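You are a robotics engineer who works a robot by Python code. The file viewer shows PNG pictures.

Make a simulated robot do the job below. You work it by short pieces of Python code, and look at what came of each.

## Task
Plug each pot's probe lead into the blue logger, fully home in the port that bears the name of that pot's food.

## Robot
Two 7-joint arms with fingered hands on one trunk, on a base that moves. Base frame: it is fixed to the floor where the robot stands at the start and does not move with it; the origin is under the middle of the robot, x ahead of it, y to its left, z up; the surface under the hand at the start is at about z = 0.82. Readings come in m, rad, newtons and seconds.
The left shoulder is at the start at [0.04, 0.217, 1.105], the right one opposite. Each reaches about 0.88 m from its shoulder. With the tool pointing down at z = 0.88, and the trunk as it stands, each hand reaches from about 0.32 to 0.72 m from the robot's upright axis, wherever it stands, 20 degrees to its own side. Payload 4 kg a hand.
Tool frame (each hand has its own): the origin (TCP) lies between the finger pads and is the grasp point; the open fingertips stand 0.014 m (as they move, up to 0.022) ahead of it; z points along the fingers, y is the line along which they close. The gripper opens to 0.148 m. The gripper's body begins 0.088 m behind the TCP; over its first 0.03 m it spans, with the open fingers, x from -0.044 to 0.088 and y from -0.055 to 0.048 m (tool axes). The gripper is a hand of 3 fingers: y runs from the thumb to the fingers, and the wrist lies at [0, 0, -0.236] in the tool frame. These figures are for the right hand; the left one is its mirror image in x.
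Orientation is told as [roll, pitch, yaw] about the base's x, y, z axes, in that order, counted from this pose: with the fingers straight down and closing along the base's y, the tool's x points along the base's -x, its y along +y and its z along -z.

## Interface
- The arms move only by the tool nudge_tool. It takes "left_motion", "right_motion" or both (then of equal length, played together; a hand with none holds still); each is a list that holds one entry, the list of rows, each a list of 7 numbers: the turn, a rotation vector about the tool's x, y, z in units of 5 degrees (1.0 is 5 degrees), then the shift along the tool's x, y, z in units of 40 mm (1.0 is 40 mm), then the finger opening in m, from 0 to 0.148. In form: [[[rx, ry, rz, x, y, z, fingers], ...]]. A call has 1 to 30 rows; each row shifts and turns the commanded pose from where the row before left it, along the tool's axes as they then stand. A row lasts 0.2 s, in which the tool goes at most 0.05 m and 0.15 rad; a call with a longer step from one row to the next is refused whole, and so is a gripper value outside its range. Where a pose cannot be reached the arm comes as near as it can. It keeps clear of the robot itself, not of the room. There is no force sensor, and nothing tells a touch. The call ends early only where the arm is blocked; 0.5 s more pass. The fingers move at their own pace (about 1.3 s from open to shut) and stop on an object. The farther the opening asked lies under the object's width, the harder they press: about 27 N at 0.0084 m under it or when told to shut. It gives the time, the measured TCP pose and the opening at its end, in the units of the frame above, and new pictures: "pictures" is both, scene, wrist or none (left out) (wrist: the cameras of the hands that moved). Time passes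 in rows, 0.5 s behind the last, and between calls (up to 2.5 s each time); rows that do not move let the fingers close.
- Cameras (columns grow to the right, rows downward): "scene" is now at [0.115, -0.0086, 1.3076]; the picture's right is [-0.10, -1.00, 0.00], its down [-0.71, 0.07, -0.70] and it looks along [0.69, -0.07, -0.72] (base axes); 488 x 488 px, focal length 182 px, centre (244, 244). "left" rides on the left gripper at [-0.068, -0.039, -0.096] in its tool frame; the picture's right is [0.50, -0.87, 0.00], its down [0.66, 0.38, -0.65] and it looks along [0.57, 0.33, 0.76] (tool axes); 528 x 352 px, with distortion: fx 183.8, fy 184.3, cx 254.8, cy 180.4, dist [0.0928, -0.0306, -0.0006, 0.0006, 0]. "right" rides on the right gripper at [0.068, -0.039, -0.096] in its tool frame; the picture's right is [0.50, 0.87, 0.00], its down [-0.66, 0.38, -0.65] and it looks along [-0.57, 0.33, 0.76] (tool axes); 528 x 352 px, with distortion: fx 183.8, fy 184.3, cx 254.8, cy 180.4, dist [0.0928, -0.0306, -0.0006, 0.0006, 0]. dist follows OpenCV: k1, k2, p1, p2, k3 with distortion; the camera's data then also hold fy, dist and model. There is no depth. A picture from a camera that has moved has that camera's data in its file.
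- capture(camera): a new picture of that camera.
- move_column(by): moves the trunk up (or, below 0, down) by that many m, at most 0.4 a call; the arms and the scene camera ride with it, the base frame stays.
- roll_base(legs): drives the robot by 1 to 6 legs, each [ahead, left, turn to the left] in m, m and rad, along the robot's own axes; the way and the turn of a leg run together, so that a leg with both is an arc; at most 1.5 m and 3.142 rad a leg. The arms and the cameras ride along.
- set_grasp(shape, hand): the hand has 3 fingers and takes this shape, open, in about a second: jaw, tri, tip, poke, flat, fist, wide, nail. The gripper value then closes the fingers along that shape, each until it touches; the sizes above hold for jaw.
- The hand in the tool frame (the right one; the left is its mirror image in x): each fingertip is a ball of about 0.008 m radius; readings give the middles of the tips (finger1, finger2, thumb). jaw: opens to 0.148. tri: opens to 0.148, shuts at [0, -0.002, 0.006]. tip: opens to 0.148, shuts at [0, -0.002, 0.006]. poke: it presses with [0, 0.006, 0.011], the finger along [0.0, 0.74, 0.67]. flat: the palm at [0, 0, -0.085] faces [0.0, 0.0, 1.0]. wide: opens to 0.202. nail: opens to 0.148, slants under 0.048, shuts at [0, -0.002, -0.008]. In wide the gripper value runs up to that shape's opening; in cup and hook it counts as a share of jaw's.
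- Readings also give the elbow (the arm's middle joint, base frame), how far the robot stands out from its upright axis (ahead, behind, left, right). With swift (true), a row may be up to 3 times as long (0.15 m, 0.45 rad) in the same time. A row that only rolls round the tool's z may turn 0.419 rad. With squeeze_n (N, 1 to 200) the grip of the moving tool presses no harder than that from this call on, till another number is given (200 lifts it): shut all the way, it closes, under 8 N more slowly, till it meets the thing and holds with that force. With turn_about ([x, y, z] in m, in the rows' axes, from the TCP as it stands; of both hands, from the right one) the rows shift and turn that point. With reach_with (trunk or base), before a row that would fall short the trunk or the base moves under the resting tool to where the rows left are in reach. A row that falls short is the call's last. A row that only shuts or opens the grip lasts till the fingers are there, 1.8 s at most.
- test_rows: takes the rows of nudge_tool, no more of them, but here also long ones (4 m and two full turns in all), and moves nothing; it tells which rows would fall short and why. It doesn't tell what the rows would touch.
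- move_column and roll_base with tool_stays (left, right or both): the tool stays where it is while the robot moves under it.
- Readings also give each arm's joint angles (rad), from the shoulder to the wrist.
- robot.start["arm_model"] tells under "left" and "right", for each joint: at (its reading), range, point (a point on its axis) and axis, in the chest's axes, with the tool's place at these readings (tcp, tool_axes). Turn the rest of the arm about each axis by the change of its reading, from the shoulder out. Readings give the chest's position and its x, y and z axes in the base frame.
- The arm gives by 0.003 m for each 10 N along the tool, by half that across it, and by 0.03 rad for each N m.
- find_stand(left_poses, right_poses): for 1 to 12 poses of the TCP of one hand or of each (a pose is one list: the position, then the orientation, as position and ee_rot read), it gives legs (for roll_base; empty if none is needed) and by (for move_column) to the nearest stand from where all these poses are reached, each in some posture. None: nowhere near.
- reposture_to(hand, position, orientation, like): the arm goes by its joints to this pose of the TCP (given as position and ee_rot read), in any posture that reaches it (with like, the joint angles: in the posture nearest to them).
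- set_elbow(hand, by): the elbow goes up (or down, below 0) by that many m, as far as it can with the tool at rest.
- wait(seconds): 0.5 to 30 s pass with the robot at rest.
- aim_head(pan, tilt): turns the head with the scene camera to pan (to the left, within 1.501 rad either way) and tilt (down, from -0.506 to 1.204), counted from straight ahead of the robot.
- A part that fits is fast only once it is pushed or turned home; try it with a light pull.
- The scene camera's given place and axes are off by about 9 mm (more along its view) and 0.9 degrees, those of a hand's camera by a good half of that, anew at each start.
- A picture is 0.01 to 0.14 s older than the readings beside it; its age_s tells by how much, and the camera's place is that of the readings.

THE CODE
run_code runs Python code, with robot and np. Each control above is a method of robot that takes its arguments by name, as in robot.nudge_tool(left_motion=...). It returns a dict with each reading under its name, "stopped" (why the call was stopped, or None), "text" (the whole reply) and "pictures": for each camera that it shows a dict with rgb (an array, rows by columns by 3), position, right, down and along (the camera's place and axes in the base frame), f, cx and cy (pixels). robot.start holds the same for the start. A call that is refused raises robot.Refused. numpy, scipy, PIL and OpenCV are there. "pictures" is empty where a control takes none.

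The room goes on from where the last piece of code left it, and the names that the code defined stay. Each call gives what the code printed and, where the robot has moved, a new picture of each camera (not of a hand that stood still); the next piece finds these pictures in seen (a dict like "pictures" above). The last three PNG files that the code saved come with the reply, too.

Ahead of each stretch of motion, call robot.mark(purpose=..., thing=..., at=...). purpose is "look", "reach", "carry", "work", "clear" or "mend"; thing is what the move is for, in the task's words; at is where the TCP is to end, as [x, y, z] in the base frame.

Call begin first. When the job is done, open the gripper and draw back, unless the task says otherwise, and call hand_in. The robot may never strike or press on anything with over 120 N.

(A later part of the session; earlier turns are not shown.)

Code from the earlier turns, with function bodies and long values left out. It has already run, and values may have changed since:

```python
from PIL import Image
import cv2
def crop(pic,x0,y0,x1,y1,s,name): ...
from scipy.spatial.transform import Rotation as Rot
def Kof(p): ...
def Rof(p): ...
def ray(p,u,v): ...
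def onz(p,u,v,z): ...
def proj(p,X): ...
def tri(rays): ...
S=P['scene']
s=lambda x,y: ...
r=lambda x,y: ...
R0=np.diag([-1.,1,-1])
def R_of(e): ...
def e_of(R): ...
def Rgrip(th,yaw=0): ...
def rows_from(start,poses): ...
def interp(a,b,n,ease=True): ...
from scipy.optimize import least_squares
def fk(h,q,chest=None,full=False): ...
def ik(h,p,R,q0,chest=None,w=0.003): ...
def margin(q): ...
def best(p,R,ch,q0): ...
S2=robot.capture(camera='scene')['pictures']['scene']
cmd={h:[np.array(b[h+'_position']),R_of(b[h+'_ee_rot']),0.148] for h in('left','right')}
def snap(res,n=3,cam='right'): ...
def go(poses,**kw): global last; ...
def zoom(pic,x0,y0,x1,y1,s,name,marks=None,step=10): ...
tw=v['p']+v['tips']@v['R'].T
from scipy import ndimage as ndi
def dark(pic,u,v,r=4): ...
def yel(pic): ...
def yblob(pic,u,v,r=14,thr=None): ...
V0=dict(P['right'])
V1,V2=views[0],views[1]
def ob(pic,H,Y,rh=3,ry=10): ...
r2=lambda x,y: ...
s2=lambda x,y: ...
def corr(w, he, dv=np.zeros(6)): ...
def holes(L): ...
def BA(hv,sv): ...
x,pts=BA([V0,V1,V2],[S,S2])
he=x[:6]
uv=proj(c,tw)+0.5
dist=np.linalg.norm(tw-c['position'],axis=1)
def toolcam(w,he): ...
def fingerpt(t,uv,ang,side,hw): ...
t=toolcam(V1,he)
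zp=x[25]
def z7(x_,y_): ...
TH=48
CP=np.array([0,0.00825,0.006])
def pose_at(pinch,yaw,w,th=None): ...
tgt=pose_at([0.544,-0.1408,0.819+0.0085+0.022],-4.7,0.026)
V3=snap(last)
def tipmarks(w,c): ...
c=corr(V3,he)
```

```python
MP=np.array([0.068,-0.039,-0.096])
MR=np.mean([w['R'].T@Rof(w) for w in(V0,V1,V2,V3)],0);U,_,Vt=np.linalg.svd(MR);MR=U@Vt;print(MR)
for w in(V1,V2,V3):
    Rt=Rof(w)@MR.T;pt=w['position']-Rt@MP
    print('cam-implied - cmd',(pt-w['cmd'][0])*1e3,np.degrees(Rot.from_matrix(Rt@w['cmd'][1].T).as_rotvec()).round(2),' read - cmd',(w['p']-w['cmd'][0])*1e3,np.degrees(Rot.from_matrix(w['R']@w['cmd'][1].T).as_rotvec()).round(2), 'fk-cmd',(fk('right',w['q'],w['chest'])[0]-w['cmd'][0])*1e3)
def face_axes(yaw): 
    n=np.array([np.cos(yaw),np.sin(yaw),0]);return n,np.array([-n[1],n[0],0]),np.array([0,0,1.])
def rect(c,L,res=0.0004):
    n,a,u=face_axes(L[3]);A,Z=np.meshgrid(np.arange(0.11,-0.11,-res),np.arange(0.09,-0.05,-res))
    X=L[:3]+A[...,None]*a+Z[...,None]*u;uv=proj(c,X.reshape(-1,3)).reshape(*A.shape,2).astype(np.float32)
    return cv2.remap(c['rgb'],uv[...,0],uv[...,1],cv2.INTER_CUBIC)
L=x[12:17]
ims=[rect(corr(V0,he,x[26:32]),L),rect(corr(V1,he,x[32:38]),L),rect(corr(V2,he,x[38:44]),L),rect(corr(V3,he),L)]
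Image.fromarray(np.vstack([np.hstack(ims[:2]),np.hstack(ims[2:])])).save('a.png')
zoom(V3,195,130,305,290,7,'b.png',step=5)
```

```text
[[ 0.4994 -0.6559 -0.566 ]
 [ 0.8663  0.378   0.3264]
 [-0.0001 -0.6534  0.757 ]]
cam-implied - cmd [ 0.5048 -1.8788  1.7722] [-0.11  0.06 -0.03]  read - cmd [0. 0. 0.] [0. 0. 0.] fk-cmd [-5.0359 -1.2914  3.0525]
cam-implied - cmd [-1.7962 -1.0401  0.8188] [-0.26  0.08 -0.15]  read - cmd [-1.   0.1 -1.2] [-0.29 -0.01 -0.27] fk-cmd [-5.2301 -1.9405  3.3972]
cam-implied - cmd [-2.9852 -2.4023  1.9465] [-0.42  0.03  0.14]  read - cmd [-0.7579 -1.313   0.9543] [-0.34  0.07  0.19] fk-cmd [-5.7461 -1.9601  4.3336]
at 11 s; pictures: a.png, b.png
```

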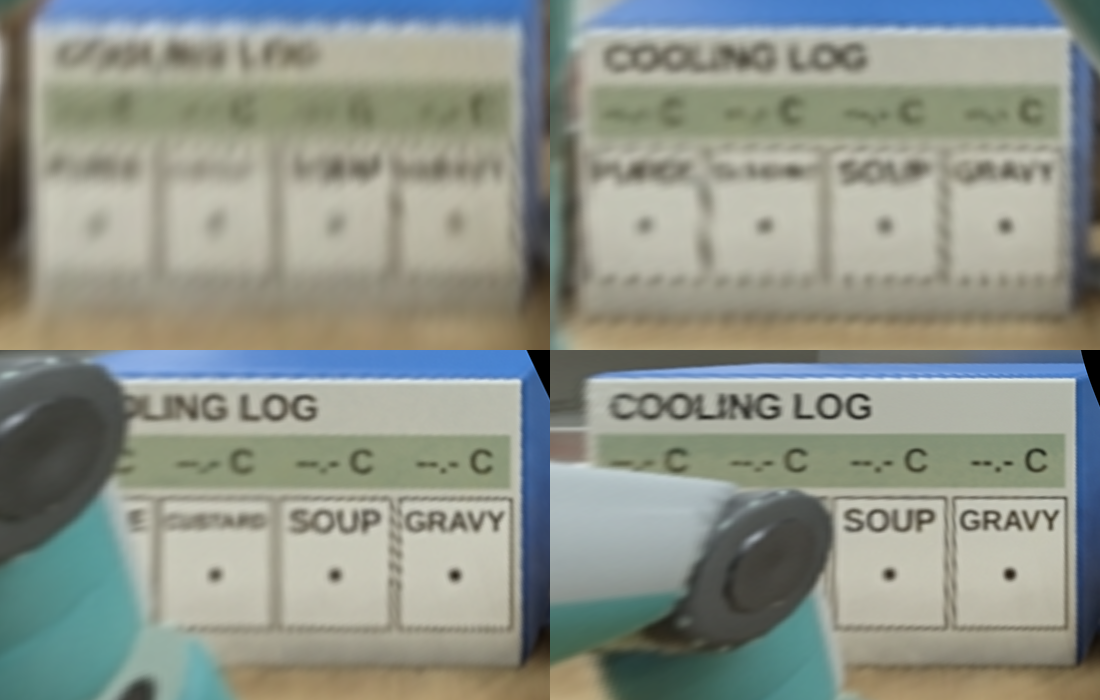

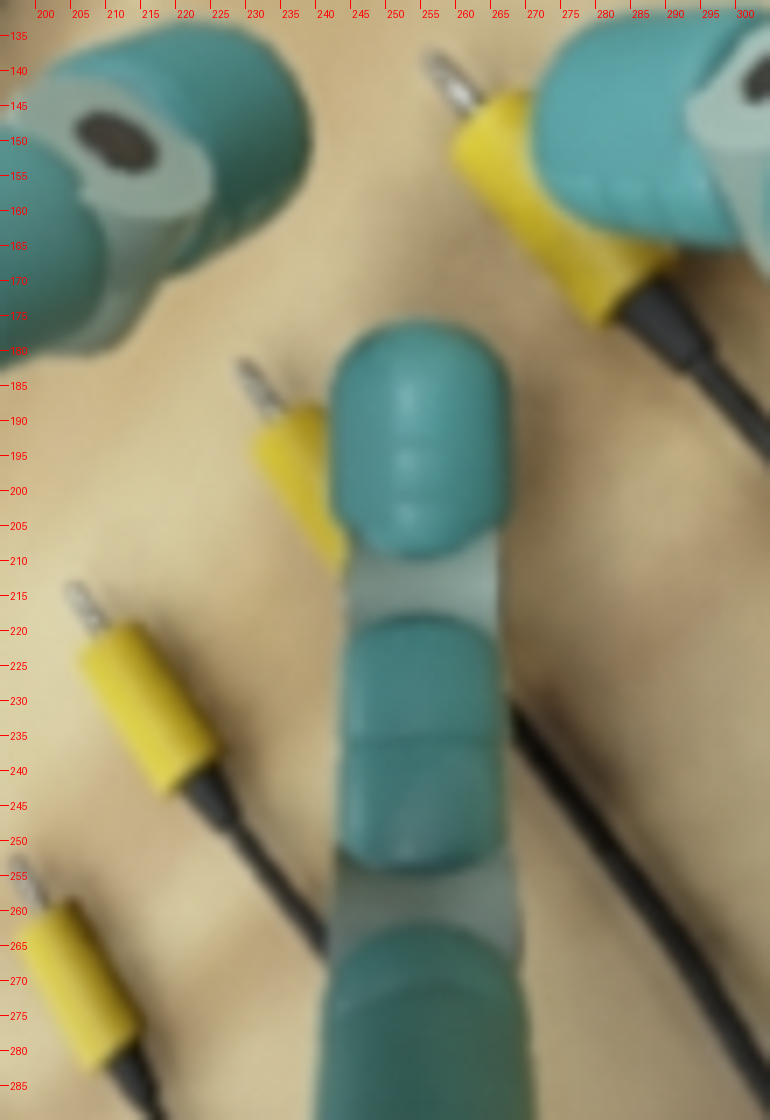

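```python
RES=0.0004
def px2face(x_,y_): return np.array([0.11-x_*RES,0.09-y_*RES])
def face2w(L,az):
    n,a,u=face_axes(L[3]);az=np.atleast_2d(az);return L[:3]+az[:,:1]*a+az[:,1:]*u
def gray(im,sg):
    g=im.astype(np.float32).mean(2);g=ndi.gaussian_filter(g,sg);return g-ndi.gaussian_filter(g,12)
def match(ref,im,x_,y_,h=18,sr=14,sg=1.5):
    A=gray(ref,sg)[y_-h:y_+h+1,x_-h:x_+h+1];B=gray(im,1.0)[y_-h-sr:y_+h+sr+1,x_-h-sr:x_+h+sr+1]
    if B.shape!=(2*(h+sr)+1,)*2: return None
    m=cv2.matchTemplate(B,A,cv2.TM_CCOEFF_NORMED);j,i=np.unravel_index(m.argmax(),m.shape)
    if min(i,j)==0 or max(i,j)==2*sr or m[j,i]<0.8: return None
    di=0.5*(m[j,i-1]-m[j,i+1])/(m[j,i-1]-2*m[j,i]+m[j,i+1]);dj=0.5*(m[j-1,i]-m[j+1,i])/(m[j-1,i]-2*m[j,i]+m[j+1,i])
    return x_+i-sr+di,y_+j-sr+dj
REF=ims[3]
LM={f'f{i}':q for i,q in enumerate([(75,57),(125,57),(175,57),(235,57),(305,57),(245,111),(365,111),(487,111),(320,111),(443,111),(312,171),(370,171),(425,171),(492,171),(514,148),(514,277),(399,277),(399,148),(516,90),(525,35)])}
def facematch(w,c,L,sg=1.5):
    im=rect(c,L);o={}
    for k,(x_,y_) in LM.items():
        m=match(REF,im,x_,y_,sg=sg)
        if m is not None: o[k]=proj(c,face2w(L,px2face(*m)))[0]
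    return o
for w,c,sg in [(V0,corr(V0,he,x[26:32]),4),(V1,corr(V1,he,x[32:38]),3),(V2,corr(V2,he,x[38:44]),1.8),(V3,corr(V3,he),1.0)]:
    w['fobs']=facematch(w,c,L,sg);print(list(w['fobs']))
V3['obs']={'h4':dark(V3,171.5,90.5,5),'h3':dark(V3,161,133,5),'p2':yblob(V3,216,231,20),'p1':yblob(V3,206,270,20)}
zb=lambda x_,y_:np.array([195+x_/7-.5,130+y_/7-.5])
V3['obs'].update({'t4':zb(429,54),'t3':zb(241,360),'t2':zb(70,583),'s4':zb(700,360),'s2':zb(230,822)})
V2['obs'].update({'t4':np.array([259.6-.5,109.1-.5]),'t3':np.array(z7(473,380)),'t2':np.array(z7(326,570)),'t1':np.array(z7(266,800)),'s3':np.array(z7(610,578)),'s2':np.array(z7(441,740)),'s1':np.array(z7(362,965))})
def tipsnom(w_): 
    r_=w_/2+0.008;return np.array([[.866*r_,.5*r_,.006],[-.866*r_,.5*r_,.006],[0,-r_,.006]])
TIPOBS=[(tipsnom(0.04),np.array([[291.3,143.5],[254.8,192.3],[218.2,143.7]])-.5),(tipsnom(0.026),np.array([[282.7,148],[255,186],[227.5,148.5]])-.5)]
def toolpose(w):
    Rt=Rof(w)@MR.T;pt=w['position']-Rt@MP
    ps=[pt+np.array([1,1.2,-1.5])*1e-3,w['p']]+([w['cmd'][0]] if 'cmd' in w else []);Rs=[Rt,w['R']]
    return np.mean(ps,0),Rot.from_matrix(Rs).mean().as_matrix()
INT={k:V3[k] for k in('f','cx','cy','fy','dist')}
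def camof(p,R,m,rgb=None):
    c=dict(INT);c['position']=p+R@(MP+m[:3]);c['right'],c['down'],c['along']=(R@MR@Rot.from_rotvec(m[3:]).as_matrix()).T;c['rgb']=rgb;return c
def devpose(w,dv):
    p,R=w['tp'];return p+dv[:3],Rot.from_rotvec(dv[3:]).as_matrix()@R
def BA2(hv,init=None):
    for w in hv: w['tp']=toolpose(w)
    n=len(hv);keys=list(LM)
    x0=np.r_[np.zeros(6),L,[0.545,0.046,-.065,0.5626,-0.0205,-.04,0.554,-0.084,-.09,0.5506,-0.1414,-.08],0.825,0.026,0.025,np.concatenate([px2face(*LM[k]) for k in keys]),np.zeros(6*n)]
    nf=26+2*len(keys)
    def un(x):
        pts=holes(x[6:11])
        for i in range(4):
            c=np.r_[x[11+3*i:13+3*i],x[23]];d=face_axes(x[13+3*i])[0];pts[f'p{i+1}']=c;pts[f't{i+1}']=c+d*x[24];pts[f's{i+1}']=c-d*x[25]
        for k,X in zip(keys,face2w(x[6:11],x[26:nf].reshape(-1,2))): pts[k]=X
        return pts
    def f(x):
        pts=un(x);res=[x[:3]/0.004,x[3:6]/0.007]
        for i,w in enumerate(hv):
            dv=x[nf+6*i:nf+6+6*i];c=camof(*devpose(w,dv),x[:6]);res+=[dv[:3]/0.0008,dv[3:]/0.002]
            o={**w['obs'],**w['fobs']};sg=np.array([{'h':.2,'f':.3,'p':.4,'t':.4,'s':.7}[k[0]] for k in o])
            res.append(((proj(c,np.array([pts[k] for k in o]))-np.array(list(o.values())))/sg[:,None]).ravel())
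        c=camof(np.zeros(3),np.eye(3),x[:6])
        for X,uv in TIPOBS: res.append((proj(c,X)-uv).ravel()/1.0)
        return np.concatenate(res)
    s_=least_squares(f,x0,x_scale=1e-3,loss='soft_l1',f_scale=2);x=s_.x;sd=np.sqrt(np.diag(np.linalg.pinv(s_.jac.T@s_.jac)))
    print('cost',2*s_.cost,len(s_.fun)-len(x));print('mount',x[:6],sd[:6]);print('L',x[6:11],sd[6:11]);print('pl',x[11:26],'\n',sd[11:26]);print((x[nf:].reshape(-1,6)*1e3).round(1));print('tipres',s_.fun[-6*len(TIPOBS):].round(1))
    for i,w in enumerate(hv): w['pose']=devpose(w,x[nf+6*i:nf+6+6*i]);w['cam']=camof(*w['pose'],x[:6],w['rgb'])
    return x,un(x)
X2,pts=BA2([V0,V1,V2,V3])
for w in(V1,V2,V3): print('true-cmd',(w['pose'][0]-w['cmd'][0])*1e3,np.degrees(Rot.from_matrix(w['pose'][1]@w['cmd'][1].T).as_rotvec()).round(2))
```

```text
['f1', 'f2', 'f3', 'f4', 'f5', 'f10', 'f11', 'f12', 'f13', 'f14', 'f15', 'f16', 'f18']
['f0', 'f1', 'f2', 'f3', 'f4', 'f5', 'f6', 'f7', 'f8', 'f9', 'f10', 'f11', 'f12', 'f13', 'f14', 'f15', 'f16', 'f17', 'f18']
['f2', 'f3', 'f4', 'f5', 'f6', 'f7', 'f8', 'f9', 'f10', 'f11', 'f12', 'f13', 'f14', 'f15', 'f16', 'f17', 'f18']
['f0', 'f1', 'f2', 'f3', 'f4', 'f5', 'f6', 'f7', 'f8', 'f9', 'f10', 'f11', 'f12', 'f13', 'f14', 'f15', 'f16', 'f17', 'f18']
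code16:61: RuntimeWarning: invalid value encountered in sqrt
  s_=least_squares(f,x0,x_scale=1e-3,loss='soft_l1',f_scale=2);x=s_.x;sd=np.sqrt(np.diag(np.linalg.pinv(s_.jac.T@s_.jac)))
cost 42.59026386517709 164
mount [-0.0028  0.0014 -0.003  -0.0111  0.0019  0.0056] [0.0008 0.0006 0.0014 0.0021 0.0021 0.0046]
L [ 0.6645 -0.0607  0.8598 -0.0782  0.0478] [0.0014 0.0013 0.0017 0.0068 0.0002]
pl [ 0.544   0.0464 -0.0387  0.5623 -0.0197 -0.0221  0.5532 -0.0829 -0.093   0.5497 -0.1401 -0.0795  0.8275  0.0271  0.0237] 
 [0.0012 0.0016 0.0399 0.0011 0.0013 0.0216 0.0011 0.0011 0.0203 0.0012 0.001  0.0136 0.0017 0.0003 0.0005]
[[ 0.   0.5 -0.2  1.  -0.3  1. ]
 [-0.2 -0.  -0.1 -0.7 -0.1 -0. ]
 [ 0.1 -0.9  0.2 -0.2 -0.  -1. ]
 [ 0.   0.3  0.1  1.3  0.5  0.2]]
tipres [ 1.1  0.5  0.2 -1.4 -1.1  0.8 -0.3  0.9  0.  -1.6 -0.4  0.7]
true-cmd [ 0.3093 -0.2603 -0.0406] [-0.1   0.03 -0.02]
true-cmd [-0.4775 -0.8155 -0.4287] [-0.28  0.03 -0.27]
true-cmd [-0.885  -0.5002  0.5538] [-0.3   0.07  0.17]
at 11 s; pictures: none, as the robot has not moved
```

```python
mount=X2[:6];L=X2[6:11];ZP=X2[23]
off=np.array([-0.0008,-0.0005,0.0004])
pin4=pts['p4']-face_axes(X2[22])[0]*0.008
tgt=pose_at(np.r_[pin4[:2],ZP+0.004]-off,np.degrees(X2[22]),0.026)
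robot.mark(purpose='reach',thing="soup pot's probe lead plug",at=[float(a) for a in tgt[0]])
go(interp(cmd['right'],tgt,4))
V4=snap(last)
def locate(w,sg=1.0,extra=None,holes_=True):
    w['tp']=toolpose(w);dv=np.zeros(6)
    for it in range(2):
        c=camof(*devpose(w,dv),mount,w['rgb']);w['fobs']=facematch(w,c,L,sg);o=dict(w['fobs'])
        if extra: o.update(extra)
        def f(dv):
            c=camof(*devpose(w,dv),mount)
            return np.r_[dv[:3]/0.0008,dv[3:]/0.002,(proj(c,np.array([pts[k] for k in o]))-np.array(list(o.values()))).ravel()/0.4]
        s_=least_squares(f,dv,x_scale=1e-3,loss='soft_l1');dv=s_.x
    w['pose']=devpose(w,dv);w['cam']=camof(*w['pose'],mount,w['rgb'])
    print(len(o),'rms px',(s_.fun[6:].std()*0.4).round(2),'dv',(dv*1e3).round(1),'true-cmd',((w['pose'][0]-w['cmd'][0])*1e3).round(1),np.degrees(Rot.from_matrix(w['pose'][1]@w['cmd'][1].T).as_rotvec()).round(2))
    return w['cam']
c=locate(V4)
zoom(V4,190,100,320,230,9,'a.png',[tuple(a+.5) for a in proj(c,np.array([pts[k] for k in('t4','p4','s4','t3','p3','t2')]))])
```

```text
stopped None p [ 0.5422 -0.1395  0.8424] err mm [-1.4 -0.4  1.1] rot err deg [-0.34  0.07  0.04]
w 0.0254 tips [[0.0183, 0.0115, 0.006], [-0.0181, 0.0103, 0.0059], [0.0001, -0.0216, 0.006]] q [1.927, 0.572, -1.817, 2.018, -2.677, 1.66, 1.124] chest [-0.057, -0.001, 0.9347]
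19 rms px 0.07 dv [-0.5 -0.3  0.4  1.8 -0.3 -0.2] true-cmd [-1.3 -0.7  0.6] [-0.3   0.01 -0.06]
at 12 s; pictures: scene, right, a.png
```

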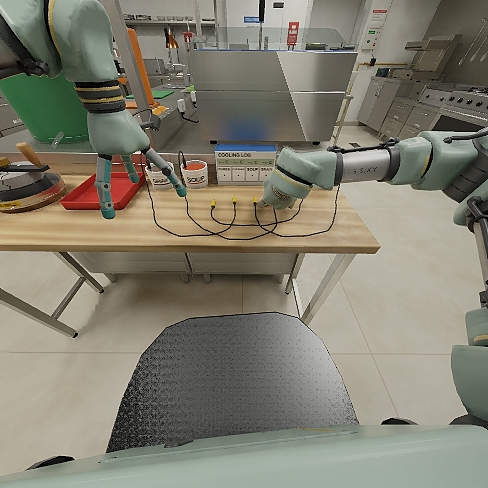

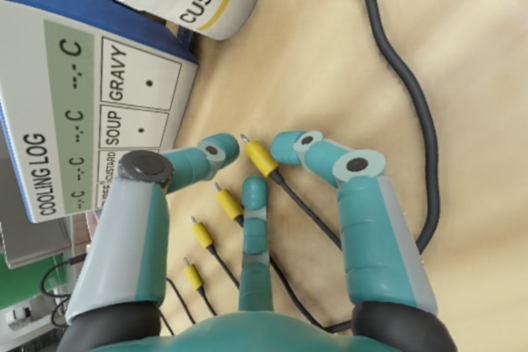

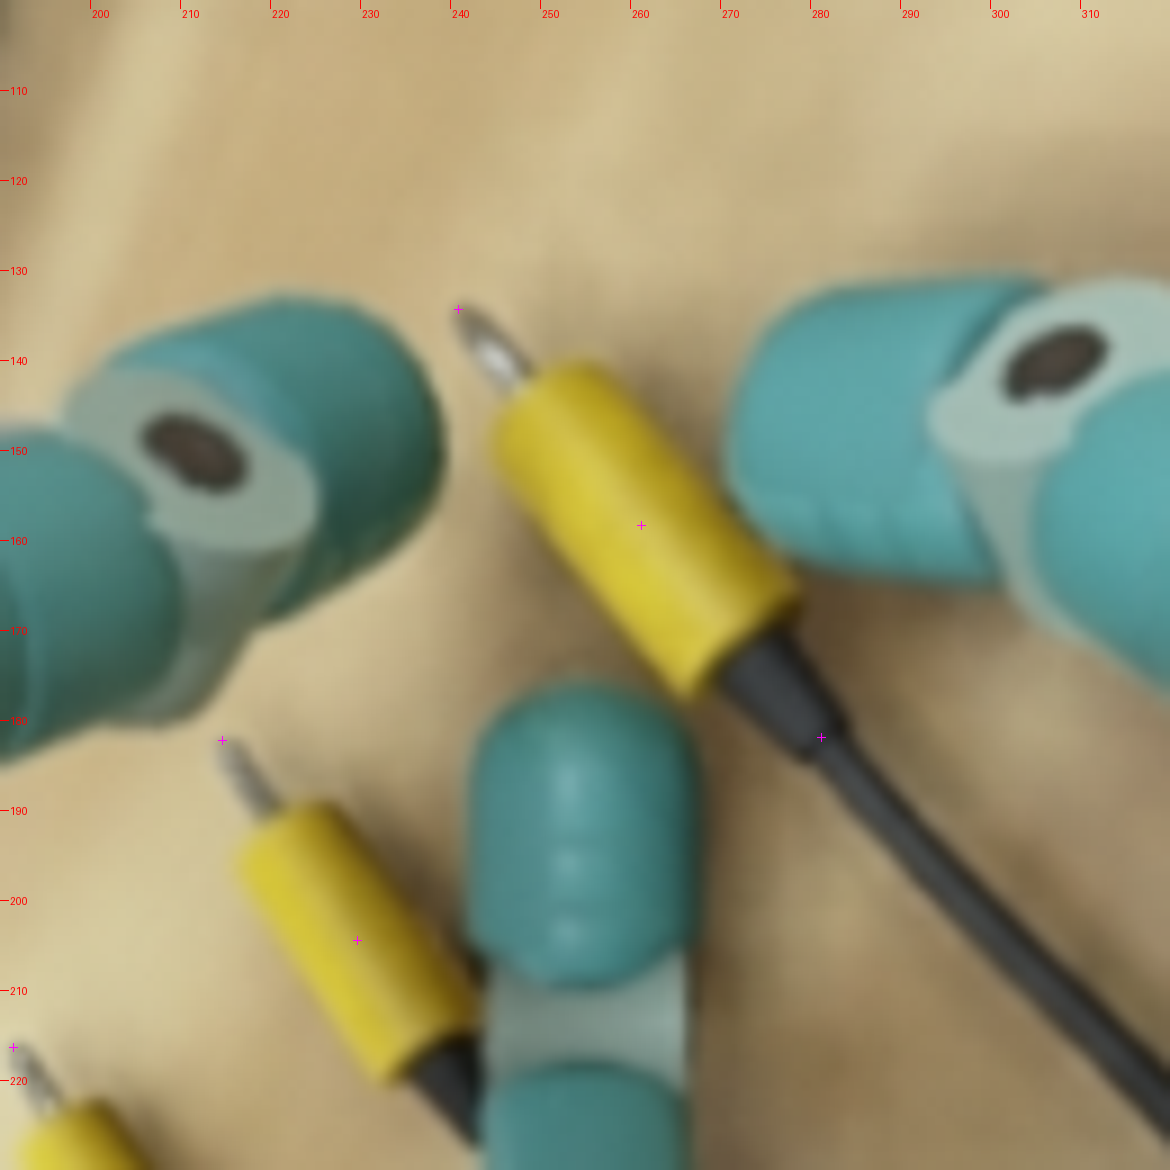

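```python
V4['obs']={'h4':dark(V4,148,83,5),'h3':dark(V4,140.5,129.5,5)}
def circ(c0,d,r_,n=40):
    a=np.cross(d,[0,0,1.]);a/=np.linalg.norm(a);b_=np.cross(d,a);t=np.linspace(0,2*np.pi,n,endpoint=False)
    return c0+r_*(np.cos(t)[:,None]*a+np.sin(t)[:,None]*b_)
def ycont(w,u,v,r_=34,thr=None):
    y=yel(w);x0,y0=int(round(u)),int(round(v));W=cv2.resize(y[y0-r_:y0+r_+1,x0-r_:x0+r_+1],None,fx=4,fy=4,interpolation=cv2.INTER_CUBIC)
    a=w['rgb'].astype(float);ch=(a[...,0]+a[...,1])/2-a[...,2];C=cv2.resize(ch[y0-r_:y0+r_+1,x0-r_:x0+r_+1],None,fx=4,fy=4,interpolation=cv2.INTER_CUBIC)
    thr=thr or 0.53
    lab,n=ndi.label((W>thr)&(C>45));m=(lab==lab[4*r_+2,4*r_+2]).astype(np.uint8)
    cs,_=cv2.findContours(m,cv2.RETR_EXTERNAL,cv2.CHAIN_APPROX_NONE);cc=max(cs,key=len)[:,0]
    return np.c_[x0-r_+(cc[:,0]+.5)/4-.5,y0-r_+(cc[:,1]+.5)/4-.5]
print(yel(V4)[158,261],yel(V4)[140,262],yel(V4)[165,248])
def overlay(w,c,P0,d,box,sc,name,extra=(),rb=0.006,hl=0.0145,lt=0.0271):
    mk=[tuple(a+.5) for a in proj(c,np.vstack([circ(P0+d*hl,d,rb,16),circ(P0-d*hl,d,rb,16),P0+d*lt,P0-d*0.0237,*extra]))]
    zoom(w,*box,sc,name,mk,step=5)
overlay(V4,c,pts['p4'],face_axes(X2[22])[0],(230,125,295,190),16,'a.png')
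cc=ycont(V4,261,158);zoom(V4,230,125,295,190,16,'b.png',[tuple(a+.5) for a in cc[::8]],step=5)
Rt=V4['pose'][1];print('plug in tool',Rt.T@(pts['p4']-V4['pose'][0])-CP,Rt.T@face_axes(X2[22])[0], 'pinch world',V4['pose'][0]+Rt@CP)
```

```text
0.5952380952380952 0.32327868852459024 0.33479853479853494
plug in tool [-0.0003 -0.0025  0.0091] [-0.0011 -0.669   0.7433] pinch world [ 0.5413 -0.1397  0.8317]
at 12 s; pictures: a.png, b.png
```

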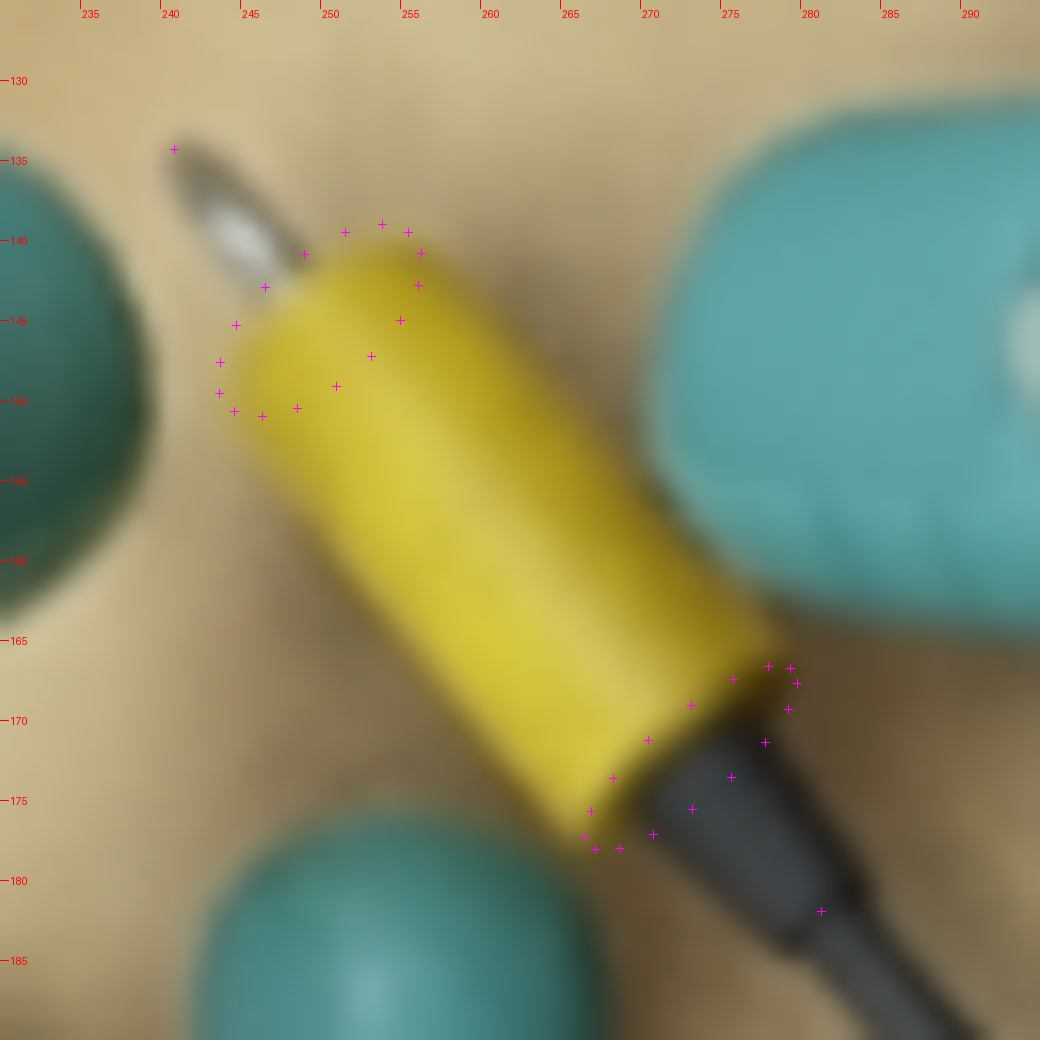

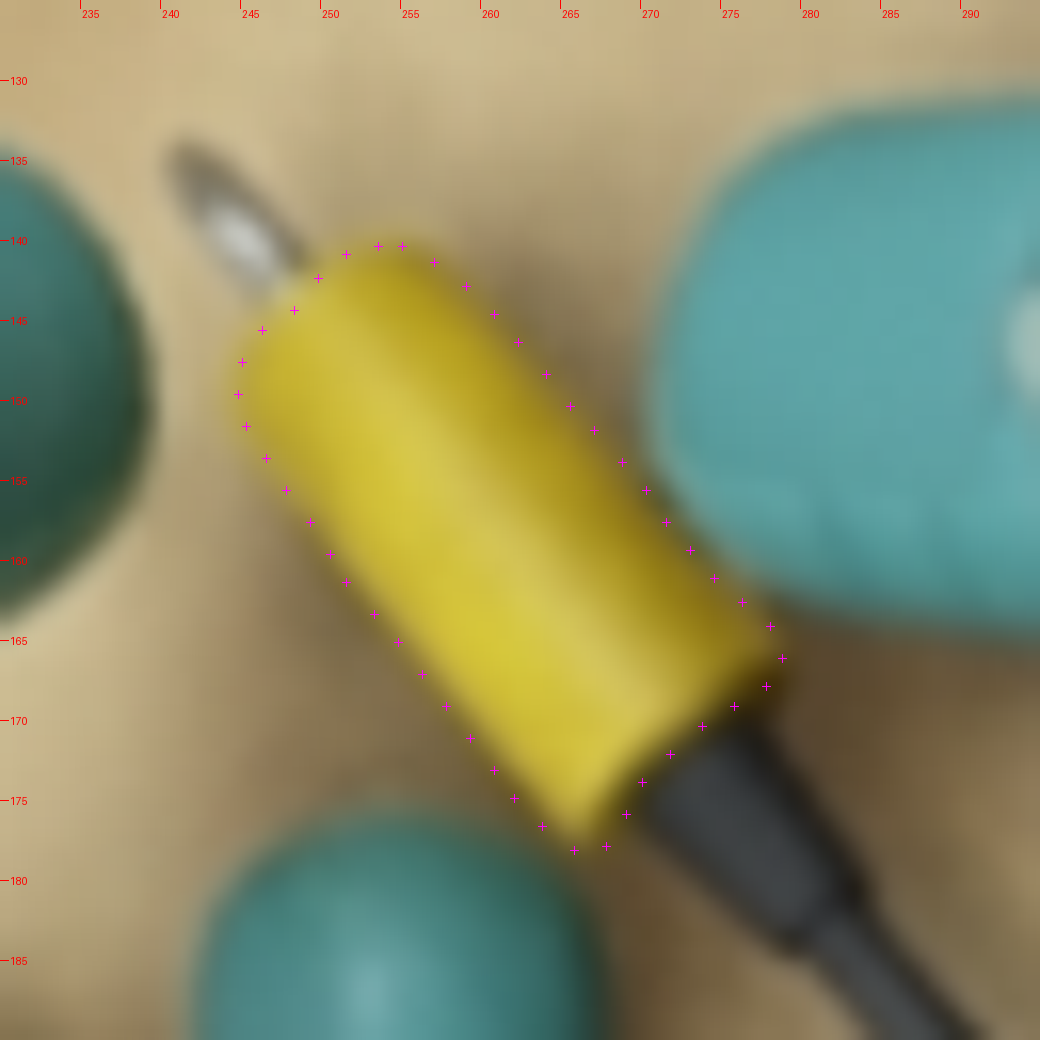

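```python
p0,Rc,_=cmd['right']
p1=p0+np.array([0,0,-0.002])
robot.mark(purpose='reach',thing="soup pot's probe lead plug",at=[float(a) for a in p1])
go([[p1,Rc,0.026],[p1,Rc,0.011],[p1,Rc,0.011]])
V5=snap(last);c=locate(V5)
overlay(V5,c,pts['p4'],face_axes(X2[22])[0],(205,110,305,210),11,'a.png',hl=0.014)
print('pinch world',V5['pose'][0]+V5['pose'][1]@CP)
```

```text
stopped None p [ 0.5417 -0.1386  0.8407] err mm [-1.9  0.5  1.4] rot err deg [-0.3  -0.11 -0.02]
w 0.0118 tips [[0.0129, 0.0052, 0.0056], [-0.0136, 0.0071, 0.0059], [0.0007, -0.0141, 0.0063]] q [1.925, 0.572, -1.819, 2.019, -2.681, 1.658, 1.127] chest [-0.0571, -0.001, 0.9347]
19 rms px 0.08 dv [-0.3 -0.8  0.8  0.6 -0.  -0.6] true-cmd [-1.3 -1.1  1.2] [-0.29 -0.09 -0.03]
pinch world [ 0.5412 -0.1401  0.8303]
at 14 s; pictures: scene, right, a.png
```

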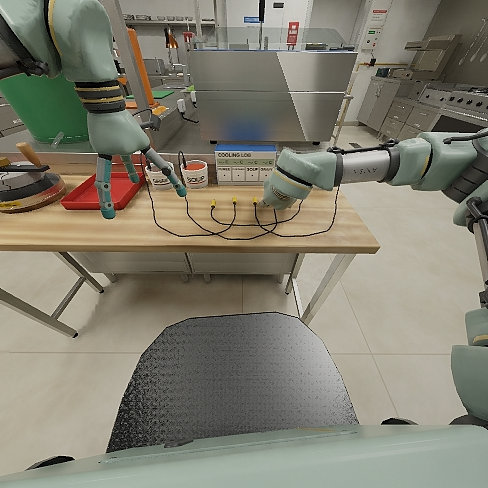

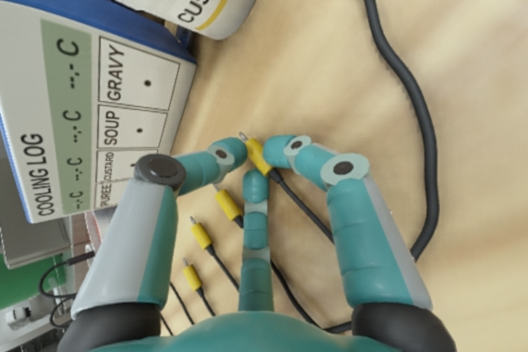

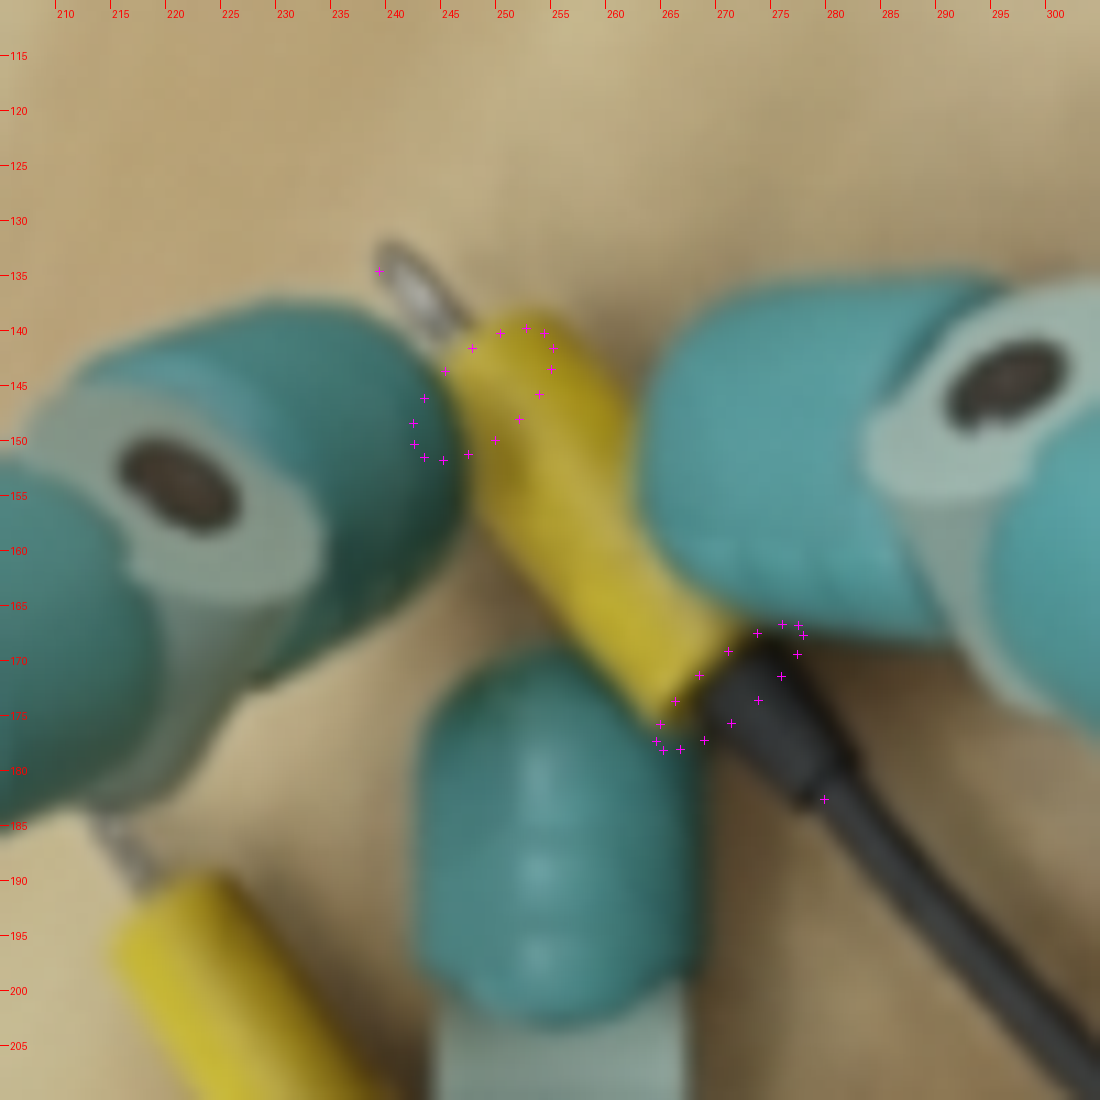

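```python
p0,Rc,_=cmd['right']
p1=p0+np.array([0.004,0.006,0.028])
robot.mark(purpose='carry',thing="soup pot's probe lead plug",at=[float(a) for a in p1])
go([[p0+[0,0,0.004],Rc,0.011],[p0+[0,0,0.012],Rc,0.011],[p0+[0.001,0.002,0.021],Rc,0.011],[p1,Rc,0.011]])
V6=snap(last);c=locate(V6)
def side(ws,box,sc,name):
    ims_=[]
    for w in ws:
        zoom(w,*box,sc,'/tmp/t.png',w.get('mk'),step=5);ims_.append(np.array(Image.open('/tmp/t.png')))
    Image.fromarray(np.hstack(ims_)).save(name)
side([V5,V6],(225,115,295,200),10,'a.png')
```

```text
stopped None p [ 0.5459 -0.135   0.8669] err mm [-1.7 -1.9 -0.4] rot err deg [-0.4   0.08 -0.02]
w 0.0111 tips [[0.0121, 0.0073, 0.0061], [-0.0123, 0.0065, 0.0058], [0.0007, -0.0141, 0.0063]] q [1.967, 0.557, -1.787, 1.976, -2.62, 1.67, 1.075] chest [-0.057, -0.001, 0.9347]
19 rms px 0.07 dv [-0.4 -0.5  0.3  0.9 -0.  -0.2] true-cmd [-1.1 -2.  -0. ] [-0.31  0.09 -0.04]
at 15 s; pictures: scene, right, t.png, a.png
```

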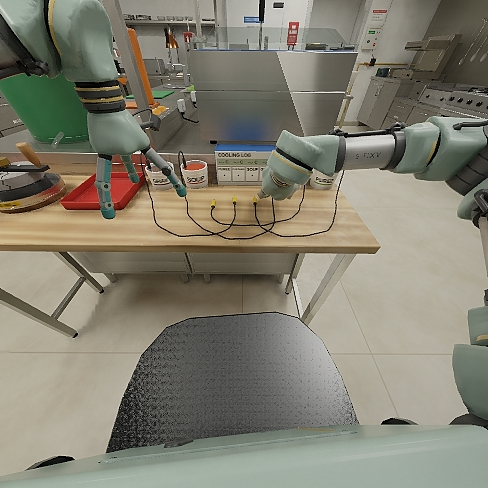

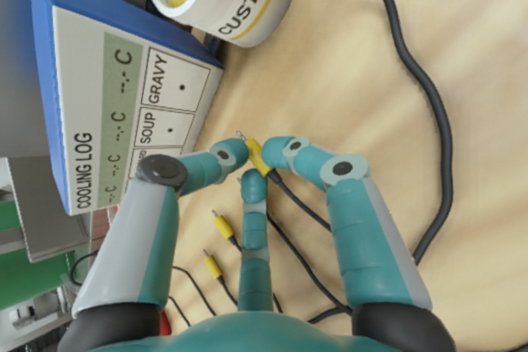

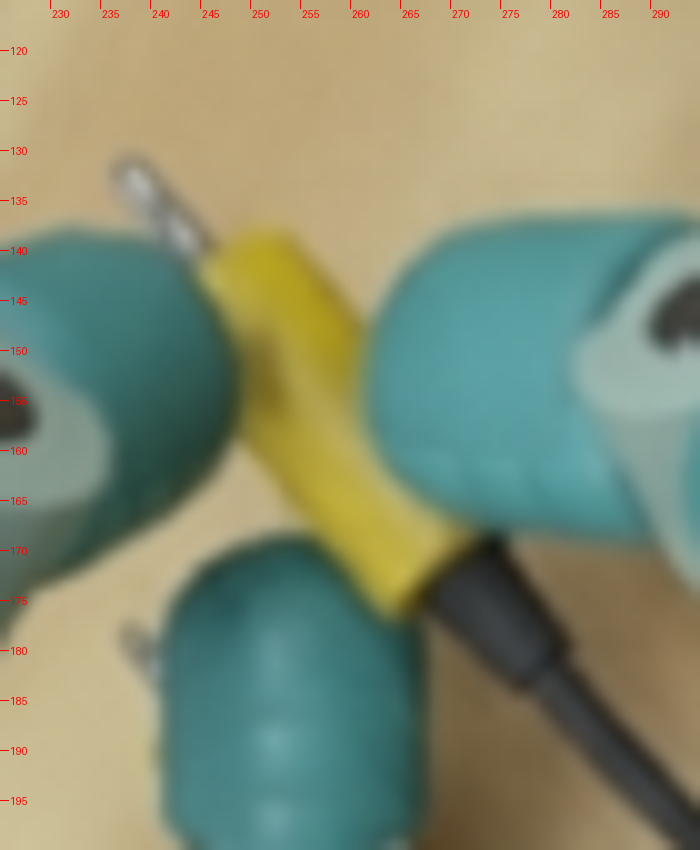

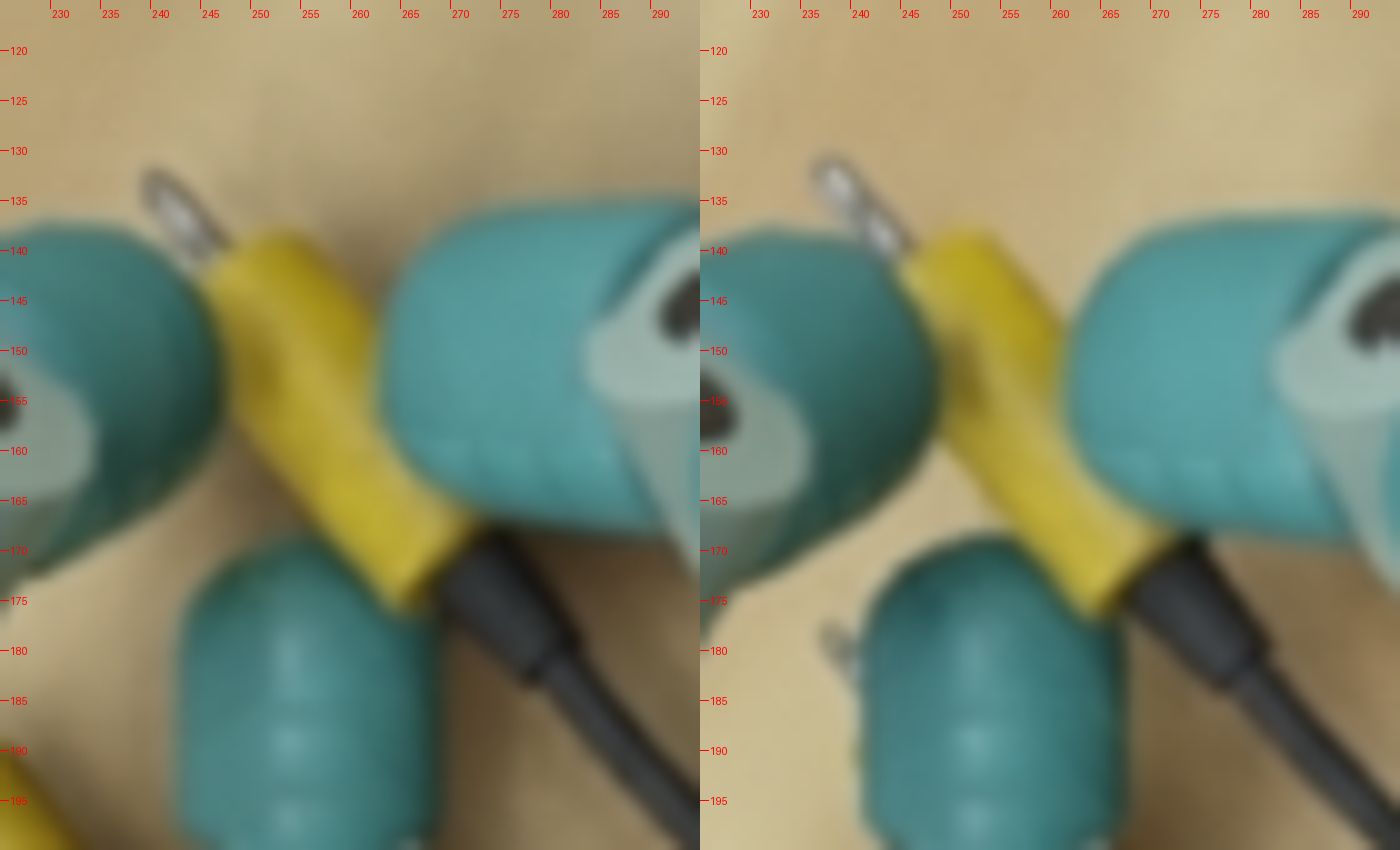

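```python
DIM=np.array([0.0062,0.0135,0.0138,0.004,0.0028])  # r, front, rear, cone r1, cone r2
def model_edges(cpos,P0,d,D):
    r_,fr,re,c1,c2=D;out=[]
    v=cpos-P0;e=v-(v@d)*d;dp=np.linalg.norm(e);e/=dp;n=np.cross(d,e)
    for sg in(1,-1):
        sb=r_/dp;cb=np.sqrt(1-sb*sb)
        for s_ in np.linspace(-0.012,0.0105,14): out.append((P0+s_*d+r_*(sg*cb*n+sb*e),sg*n,0))
        for t in np.linspace(0.35,0.85,5): out.append((P0-(re+0.01*t)*d+(c1+(c2-c1)*t)*(sg*n+0.03*e),sg*n,2))
    for ph in np.radians(np.linspace(-45,45,7)): out.append((P0+fr*d+r_*(np.cos(ph)*e+np.sin(ph)*n),d,0))
    for ph in np.radians(np.linspace(-40,40,7)): out.append((P0-re*d+r_*(np.cos(ph)*e+np.sin(ph)*n),-d,1))
    return np.array([o[0] for o in out]),np.array([o[1] for o in out]),np.array([o[2] for o in out])
def find_edges(w,c,P0,d,D,rng_=2.5):
    a=w['rgb'].astype(float);lum=a.mean(2);chroma=(a[...,0]+a[...,1])/2-a[...,2]
    teal=ndi.binary_dilation((a[...,1]-a[...,0]>12),iterations=2)
    X,N,K=model_edges(c['position'],P0,d,D);uv=proj(c,X);nn=proj(c,X+N*1e-3)-uv;nn/=np.linalg.norm(nn,axis=1)[:,None]
    ts=np.arange(-rng_-1,rng_+1.01,0.1);res=[]
    for i in range(len(X)):
        q=uv[i]+ts[:,None]*nn[i]
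        if teal[int(round(uv[i,1])),int(round(uv[i,0]))]: continue
        ch=[chroma,a[...,0],-lum][K[i]]
        pr=ndi.map_coordinates(ch,[q[:,1],q[:,0]],order=3);g=-np.gradient(ndi.gaussian_filter1d(pr,4),0.1);g[:10]=0;g[-10:]=0
        j=g.argmax()
        if g[j]>6 and 11<j<len(g)-12: res.append((i,q[j],nn[i]))
    return res
def dirof(yaw,pit): return np.array([np.cos(yaw)*np.cos(pit),np.sin(yaw)*np.cos(pit),np.sin(pit)])
def fitplug(w,c,x0,sig,D=None,fitD=False,show=None,box=(225,115,295,200),extra=None):
    # x=[x,y,z,yaw,pitch] world; priors sig
    D=DIM.copy() if D is None else D.copy();x=np.array(x0,float)
    for it in range(3):
        E=find_edges(w,c,x[:3],dirof(*x[3:5]),D,3.5 if it==0 else 2);I=[e[0] for e in E];Q=np.array([e[1] for e in E]);NN=np.array([e[2] for e in E])
        def f(z):
            DD=z[5:] if fitD else D
            X,_,_=model_edges(c['position'],z[:3],dirof(*z[3:5]),DD)
            r_=[((proj(c,X[I])-Q)*NN).sum(1)/0.3,(z[:5]-x0)/sig]
            if fitD: r_.append([(DD[1]-DD[2])/1e-5])
            if extra: r_.append(extra(z))
            return np.concatenate(r_)
        s_=least_squares(f,np.r_[x,D] if fitD else x,x_scale=1e-3,loss='soft_l1');x=s_.x[:5]
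        if fitD: D=s_.x[5:]
    print('n',len(I),'rms',(s_.fun[:len(I)].std()*.3).round(2),'P',x[:3],'yaw,pitch',np.degrees(x[3:5]).round(2),D if fitD else '')
    X,_,_=model_edges(c['position'],x[:3],dirof(*x[3:5]),D)
    w['mk']=[tuple(a+.5) for a in Q]+[(*(proj(c,x[:3]+dirof(*x[3:5])*0.0275)[0]+.5),0.5)]
    return x,D
x4,DIM=fitplug(V4,V4['cam'],np.r_[pts['p4'],X2[22],0],np.array([.01,.01,1e-4,.2,.002]),fitD=True)
x5,_=fitplug(V5,V5['cam'],x4+[.0015,0,0,0,0],np.array([.01,.01,3e-4,.2,.01]))
def to_tool(w,x): p,R=w['pose'];return R.T@(x[:3]-p),R.T@dirof(*x[3:5])
def to_world(pose,pl):
    p,R=pose;d=R@pl[1];return np.r_[p+R@pl[0],np.arctan2(d[1],d[0]),np.arcsin(d[2])]
pl5=to_tool(V5,x5);x60=to_world(V6['pose'],pl5);print('prior',x60[:3],np.degrees(x60[3:]))
for sg in([.002,.0004,.002,.3,.3],[.002,.0004,.002,.012,.1]):
    x6,_=fitplug(V6,V6['cam'],x60,np.array(sg));pl6=to_tool(V6,x6);print(' tip in tool',pl6[0]+pl6[1]*0.0275)
print(pl5,pl6)
side([V4,V5,V6],(230,120,290,195),8,'a.png')
```

```text
n 47 rms 0.27 P [ 0.5489 -0.1399  0.8275] yaw,pitch [-4.42 -0.  ] [0.0062 0.0141 0.0141 0.0039 0.0026]
n 27 rms 0.15 P [ 0.5497 -0.1412  0.8276] yaw,pitch [-4.61  0.29] 
prior [ 0.5539 -0.1362  0.8544] [-4.6218  0.1171]
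n 26 rms 0.2 P [ 0.5543 -0.1357  0.8552] yaw,pitch [-7.38  4.54] 
 tip in tool [ 0.0013 -0.0163  0.0327]
n 26 rms 0.21 P [ 0.5539 -0.136   0.8557] yaw,pitch [-6.5   3.52] 
 tip in tool [ 0.0011 -0.0161  0.0325]
(array([0.0004, 0.0046, 0.0141]), array([ 0.0005, -0.6714,  0.7411])) (array([0.0002, 0.0035, 0.0133]), array([ 0.0336, -0.7138,  0.6996]))
at 15 s; pictures: t.png, a.png
```

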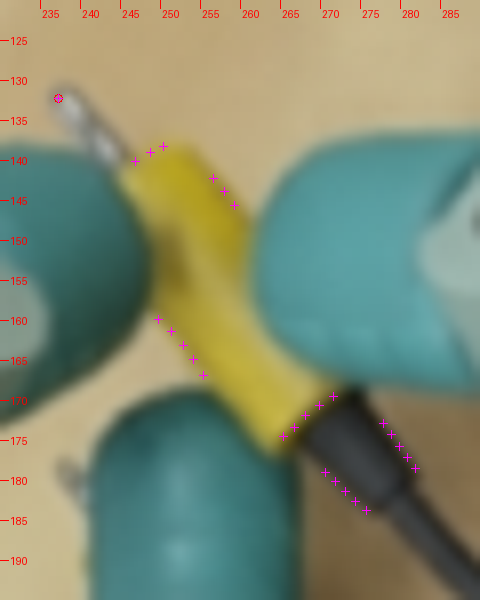

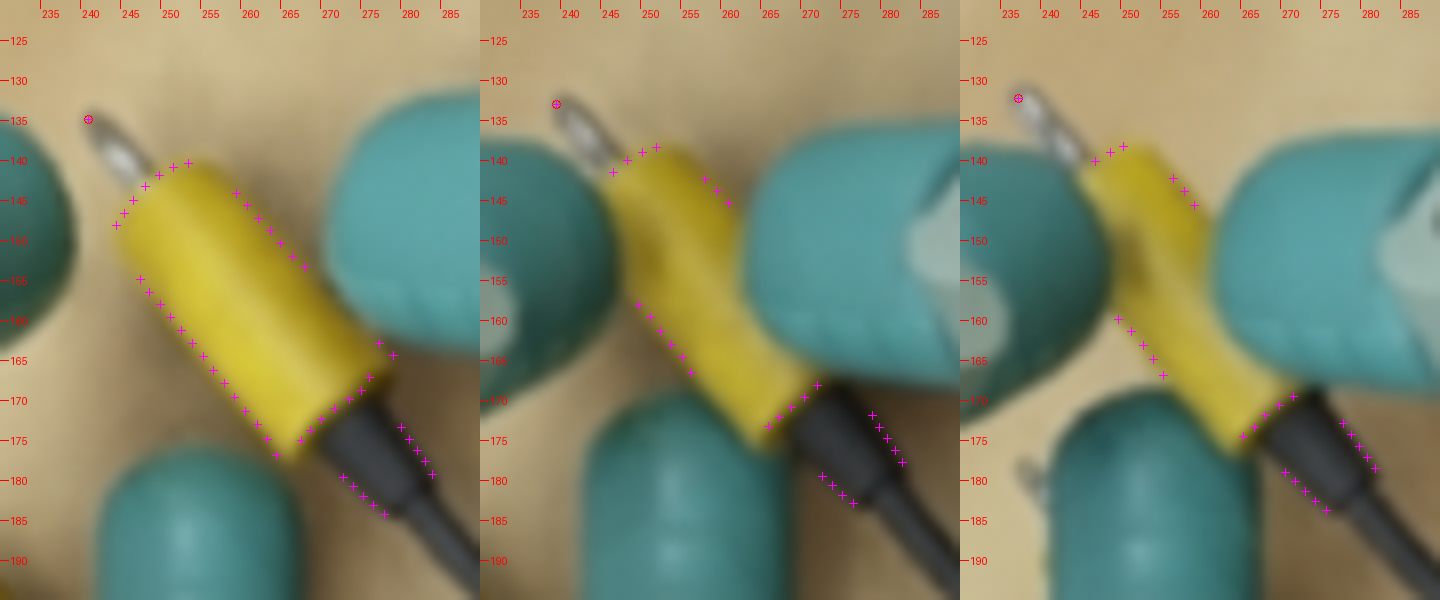

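```python
LP0=seen['left'] if 'left' in seen else None
Lc=robot.capture(camera='left')['pictures']['left']
Rl=R_of(last['left_ee_rot']);pl_=np.array(last['left_position'])
MRL=np.diag([-1,1,1.])@MR@np.diag([-1,1,1.]);print(MRL,Rl.T@Rof(Lc),Rl.T@(Lc['position']-pl_))
MPL=np.array([-0.068,-0.039,-0.096])
def lcam(p,R):
    c=dict(INT);c['position']=p+R@MPL;c['right'],c['down'],c['along']=(R@MRL).T;return c
H=np.array([pts[f'h{i}'] for i in(1,2,3,4)]);print(H)
# pots
for nm,a,b_ in[('soup rim c',(365,222),(308,197)),('soup loop',(300,178),(228,104)),('gravy loop',(100,190),None)]:
    if b_: print(nm,tri([ray(corr(S,x[6:12]),*s(*a)),ray(corr(S2,x[6:12]),*s2(*b_))]))
print('soup rim',tri([ray(corr(S2,x[6:12]),*s2(308,197)),ray(V0['cam'],*r(765,835))]),'loop',tri([ray(corr(S2,x[6:12]),*s2(228,104)),ray(V0['cam'],*r(835,895))]))
for p in([0.50,0.205,0.92],):
  for yaw in(80,85,90,95):
    R=Rot.from_euler('z',yaw,degrees=True).as_matrix()@R0;c=lcam(np.array(p),R)
    print(p,yaw,c['position'],proj(c,H).round(0).tolist(),[round(float(np.linalg.norm(proj(c,h+[0,0,.001])-proj(c,h))),2) for h in H])
```

```text
[[ 0.4994  0.6559  0.566 ]
 [-0.8663  0.378   0.3264]
 [ 0.0001 -0.6534  0.757 ]] [[ 0.503   0.6539  0.5651]
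 [-0.8643  0.3792  0.3307]
 [ 0.002  -0.6548  0.7559]] [-0.0681 -0.0379 -0.0949]
[[ 0.6701  0.0108  0.8598]
 [ 0.6664 -0.0369  0.8598]
 [ 0.6627 -0.0846  0.8598]
 [ 0.6589 -0.1322  0.8598]]
soup rim c (array([0.6997, 0.1109, 0.8756]), [np.float64(0.0004456615689883552), np.float64(0.00044566156898835494)])
soup loop (array([0.6558, 0.1342, 0.9415]), [np.float64(0.000519235854539412), np.float64(0.000519235854539578)])
soup rim (array([0.6925, 0.112 , 0.8808]), [np.float64(0.00299348299921473), np.float64(0.002993482999214622)]) loop (array([0.6552, 0.1368, 0.9445]), [np.float64(0.0036379425514238973), np.float64(0.0036379425514238817)])
[0.5, 0.205, 0.92] 80 [0.5502 0.2652 1.016 ] [[512.0, 167.0], [507.0, 195.0], [504.0, 217.0], [500.0, 235.0]] [1.14, 1.06, 0.98, 0.92]
[0.5, 0.205, 0.92] 85 [0.5448 0.2693 1.016 ] [[491.0, 184.0], [484.0, 210.0], [478.0, 230.0], [474.0, 247.0]] [1.07, 0.99, 0.92, 0.86]
[0.5, 0.205, 0.92] 90 [0.539 0.273 1.016] [[470.0, 198.0], [461.0, 222.0], [455.0, 240.0], [450.0, 256.0]] [1.0, 0.92, 0.85, 0.8]
[0.5, 0.205, 0.92] 95 [0.5329 0.2761 1.016 ] [[449.0, 210.0], [440.0, 232.0], [433.0, 249.0], [427.0, 263.0]] [0.92, 0.85, 0.79, 0.74]
at 15 s; pictures: none, as the robot has not moved
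```

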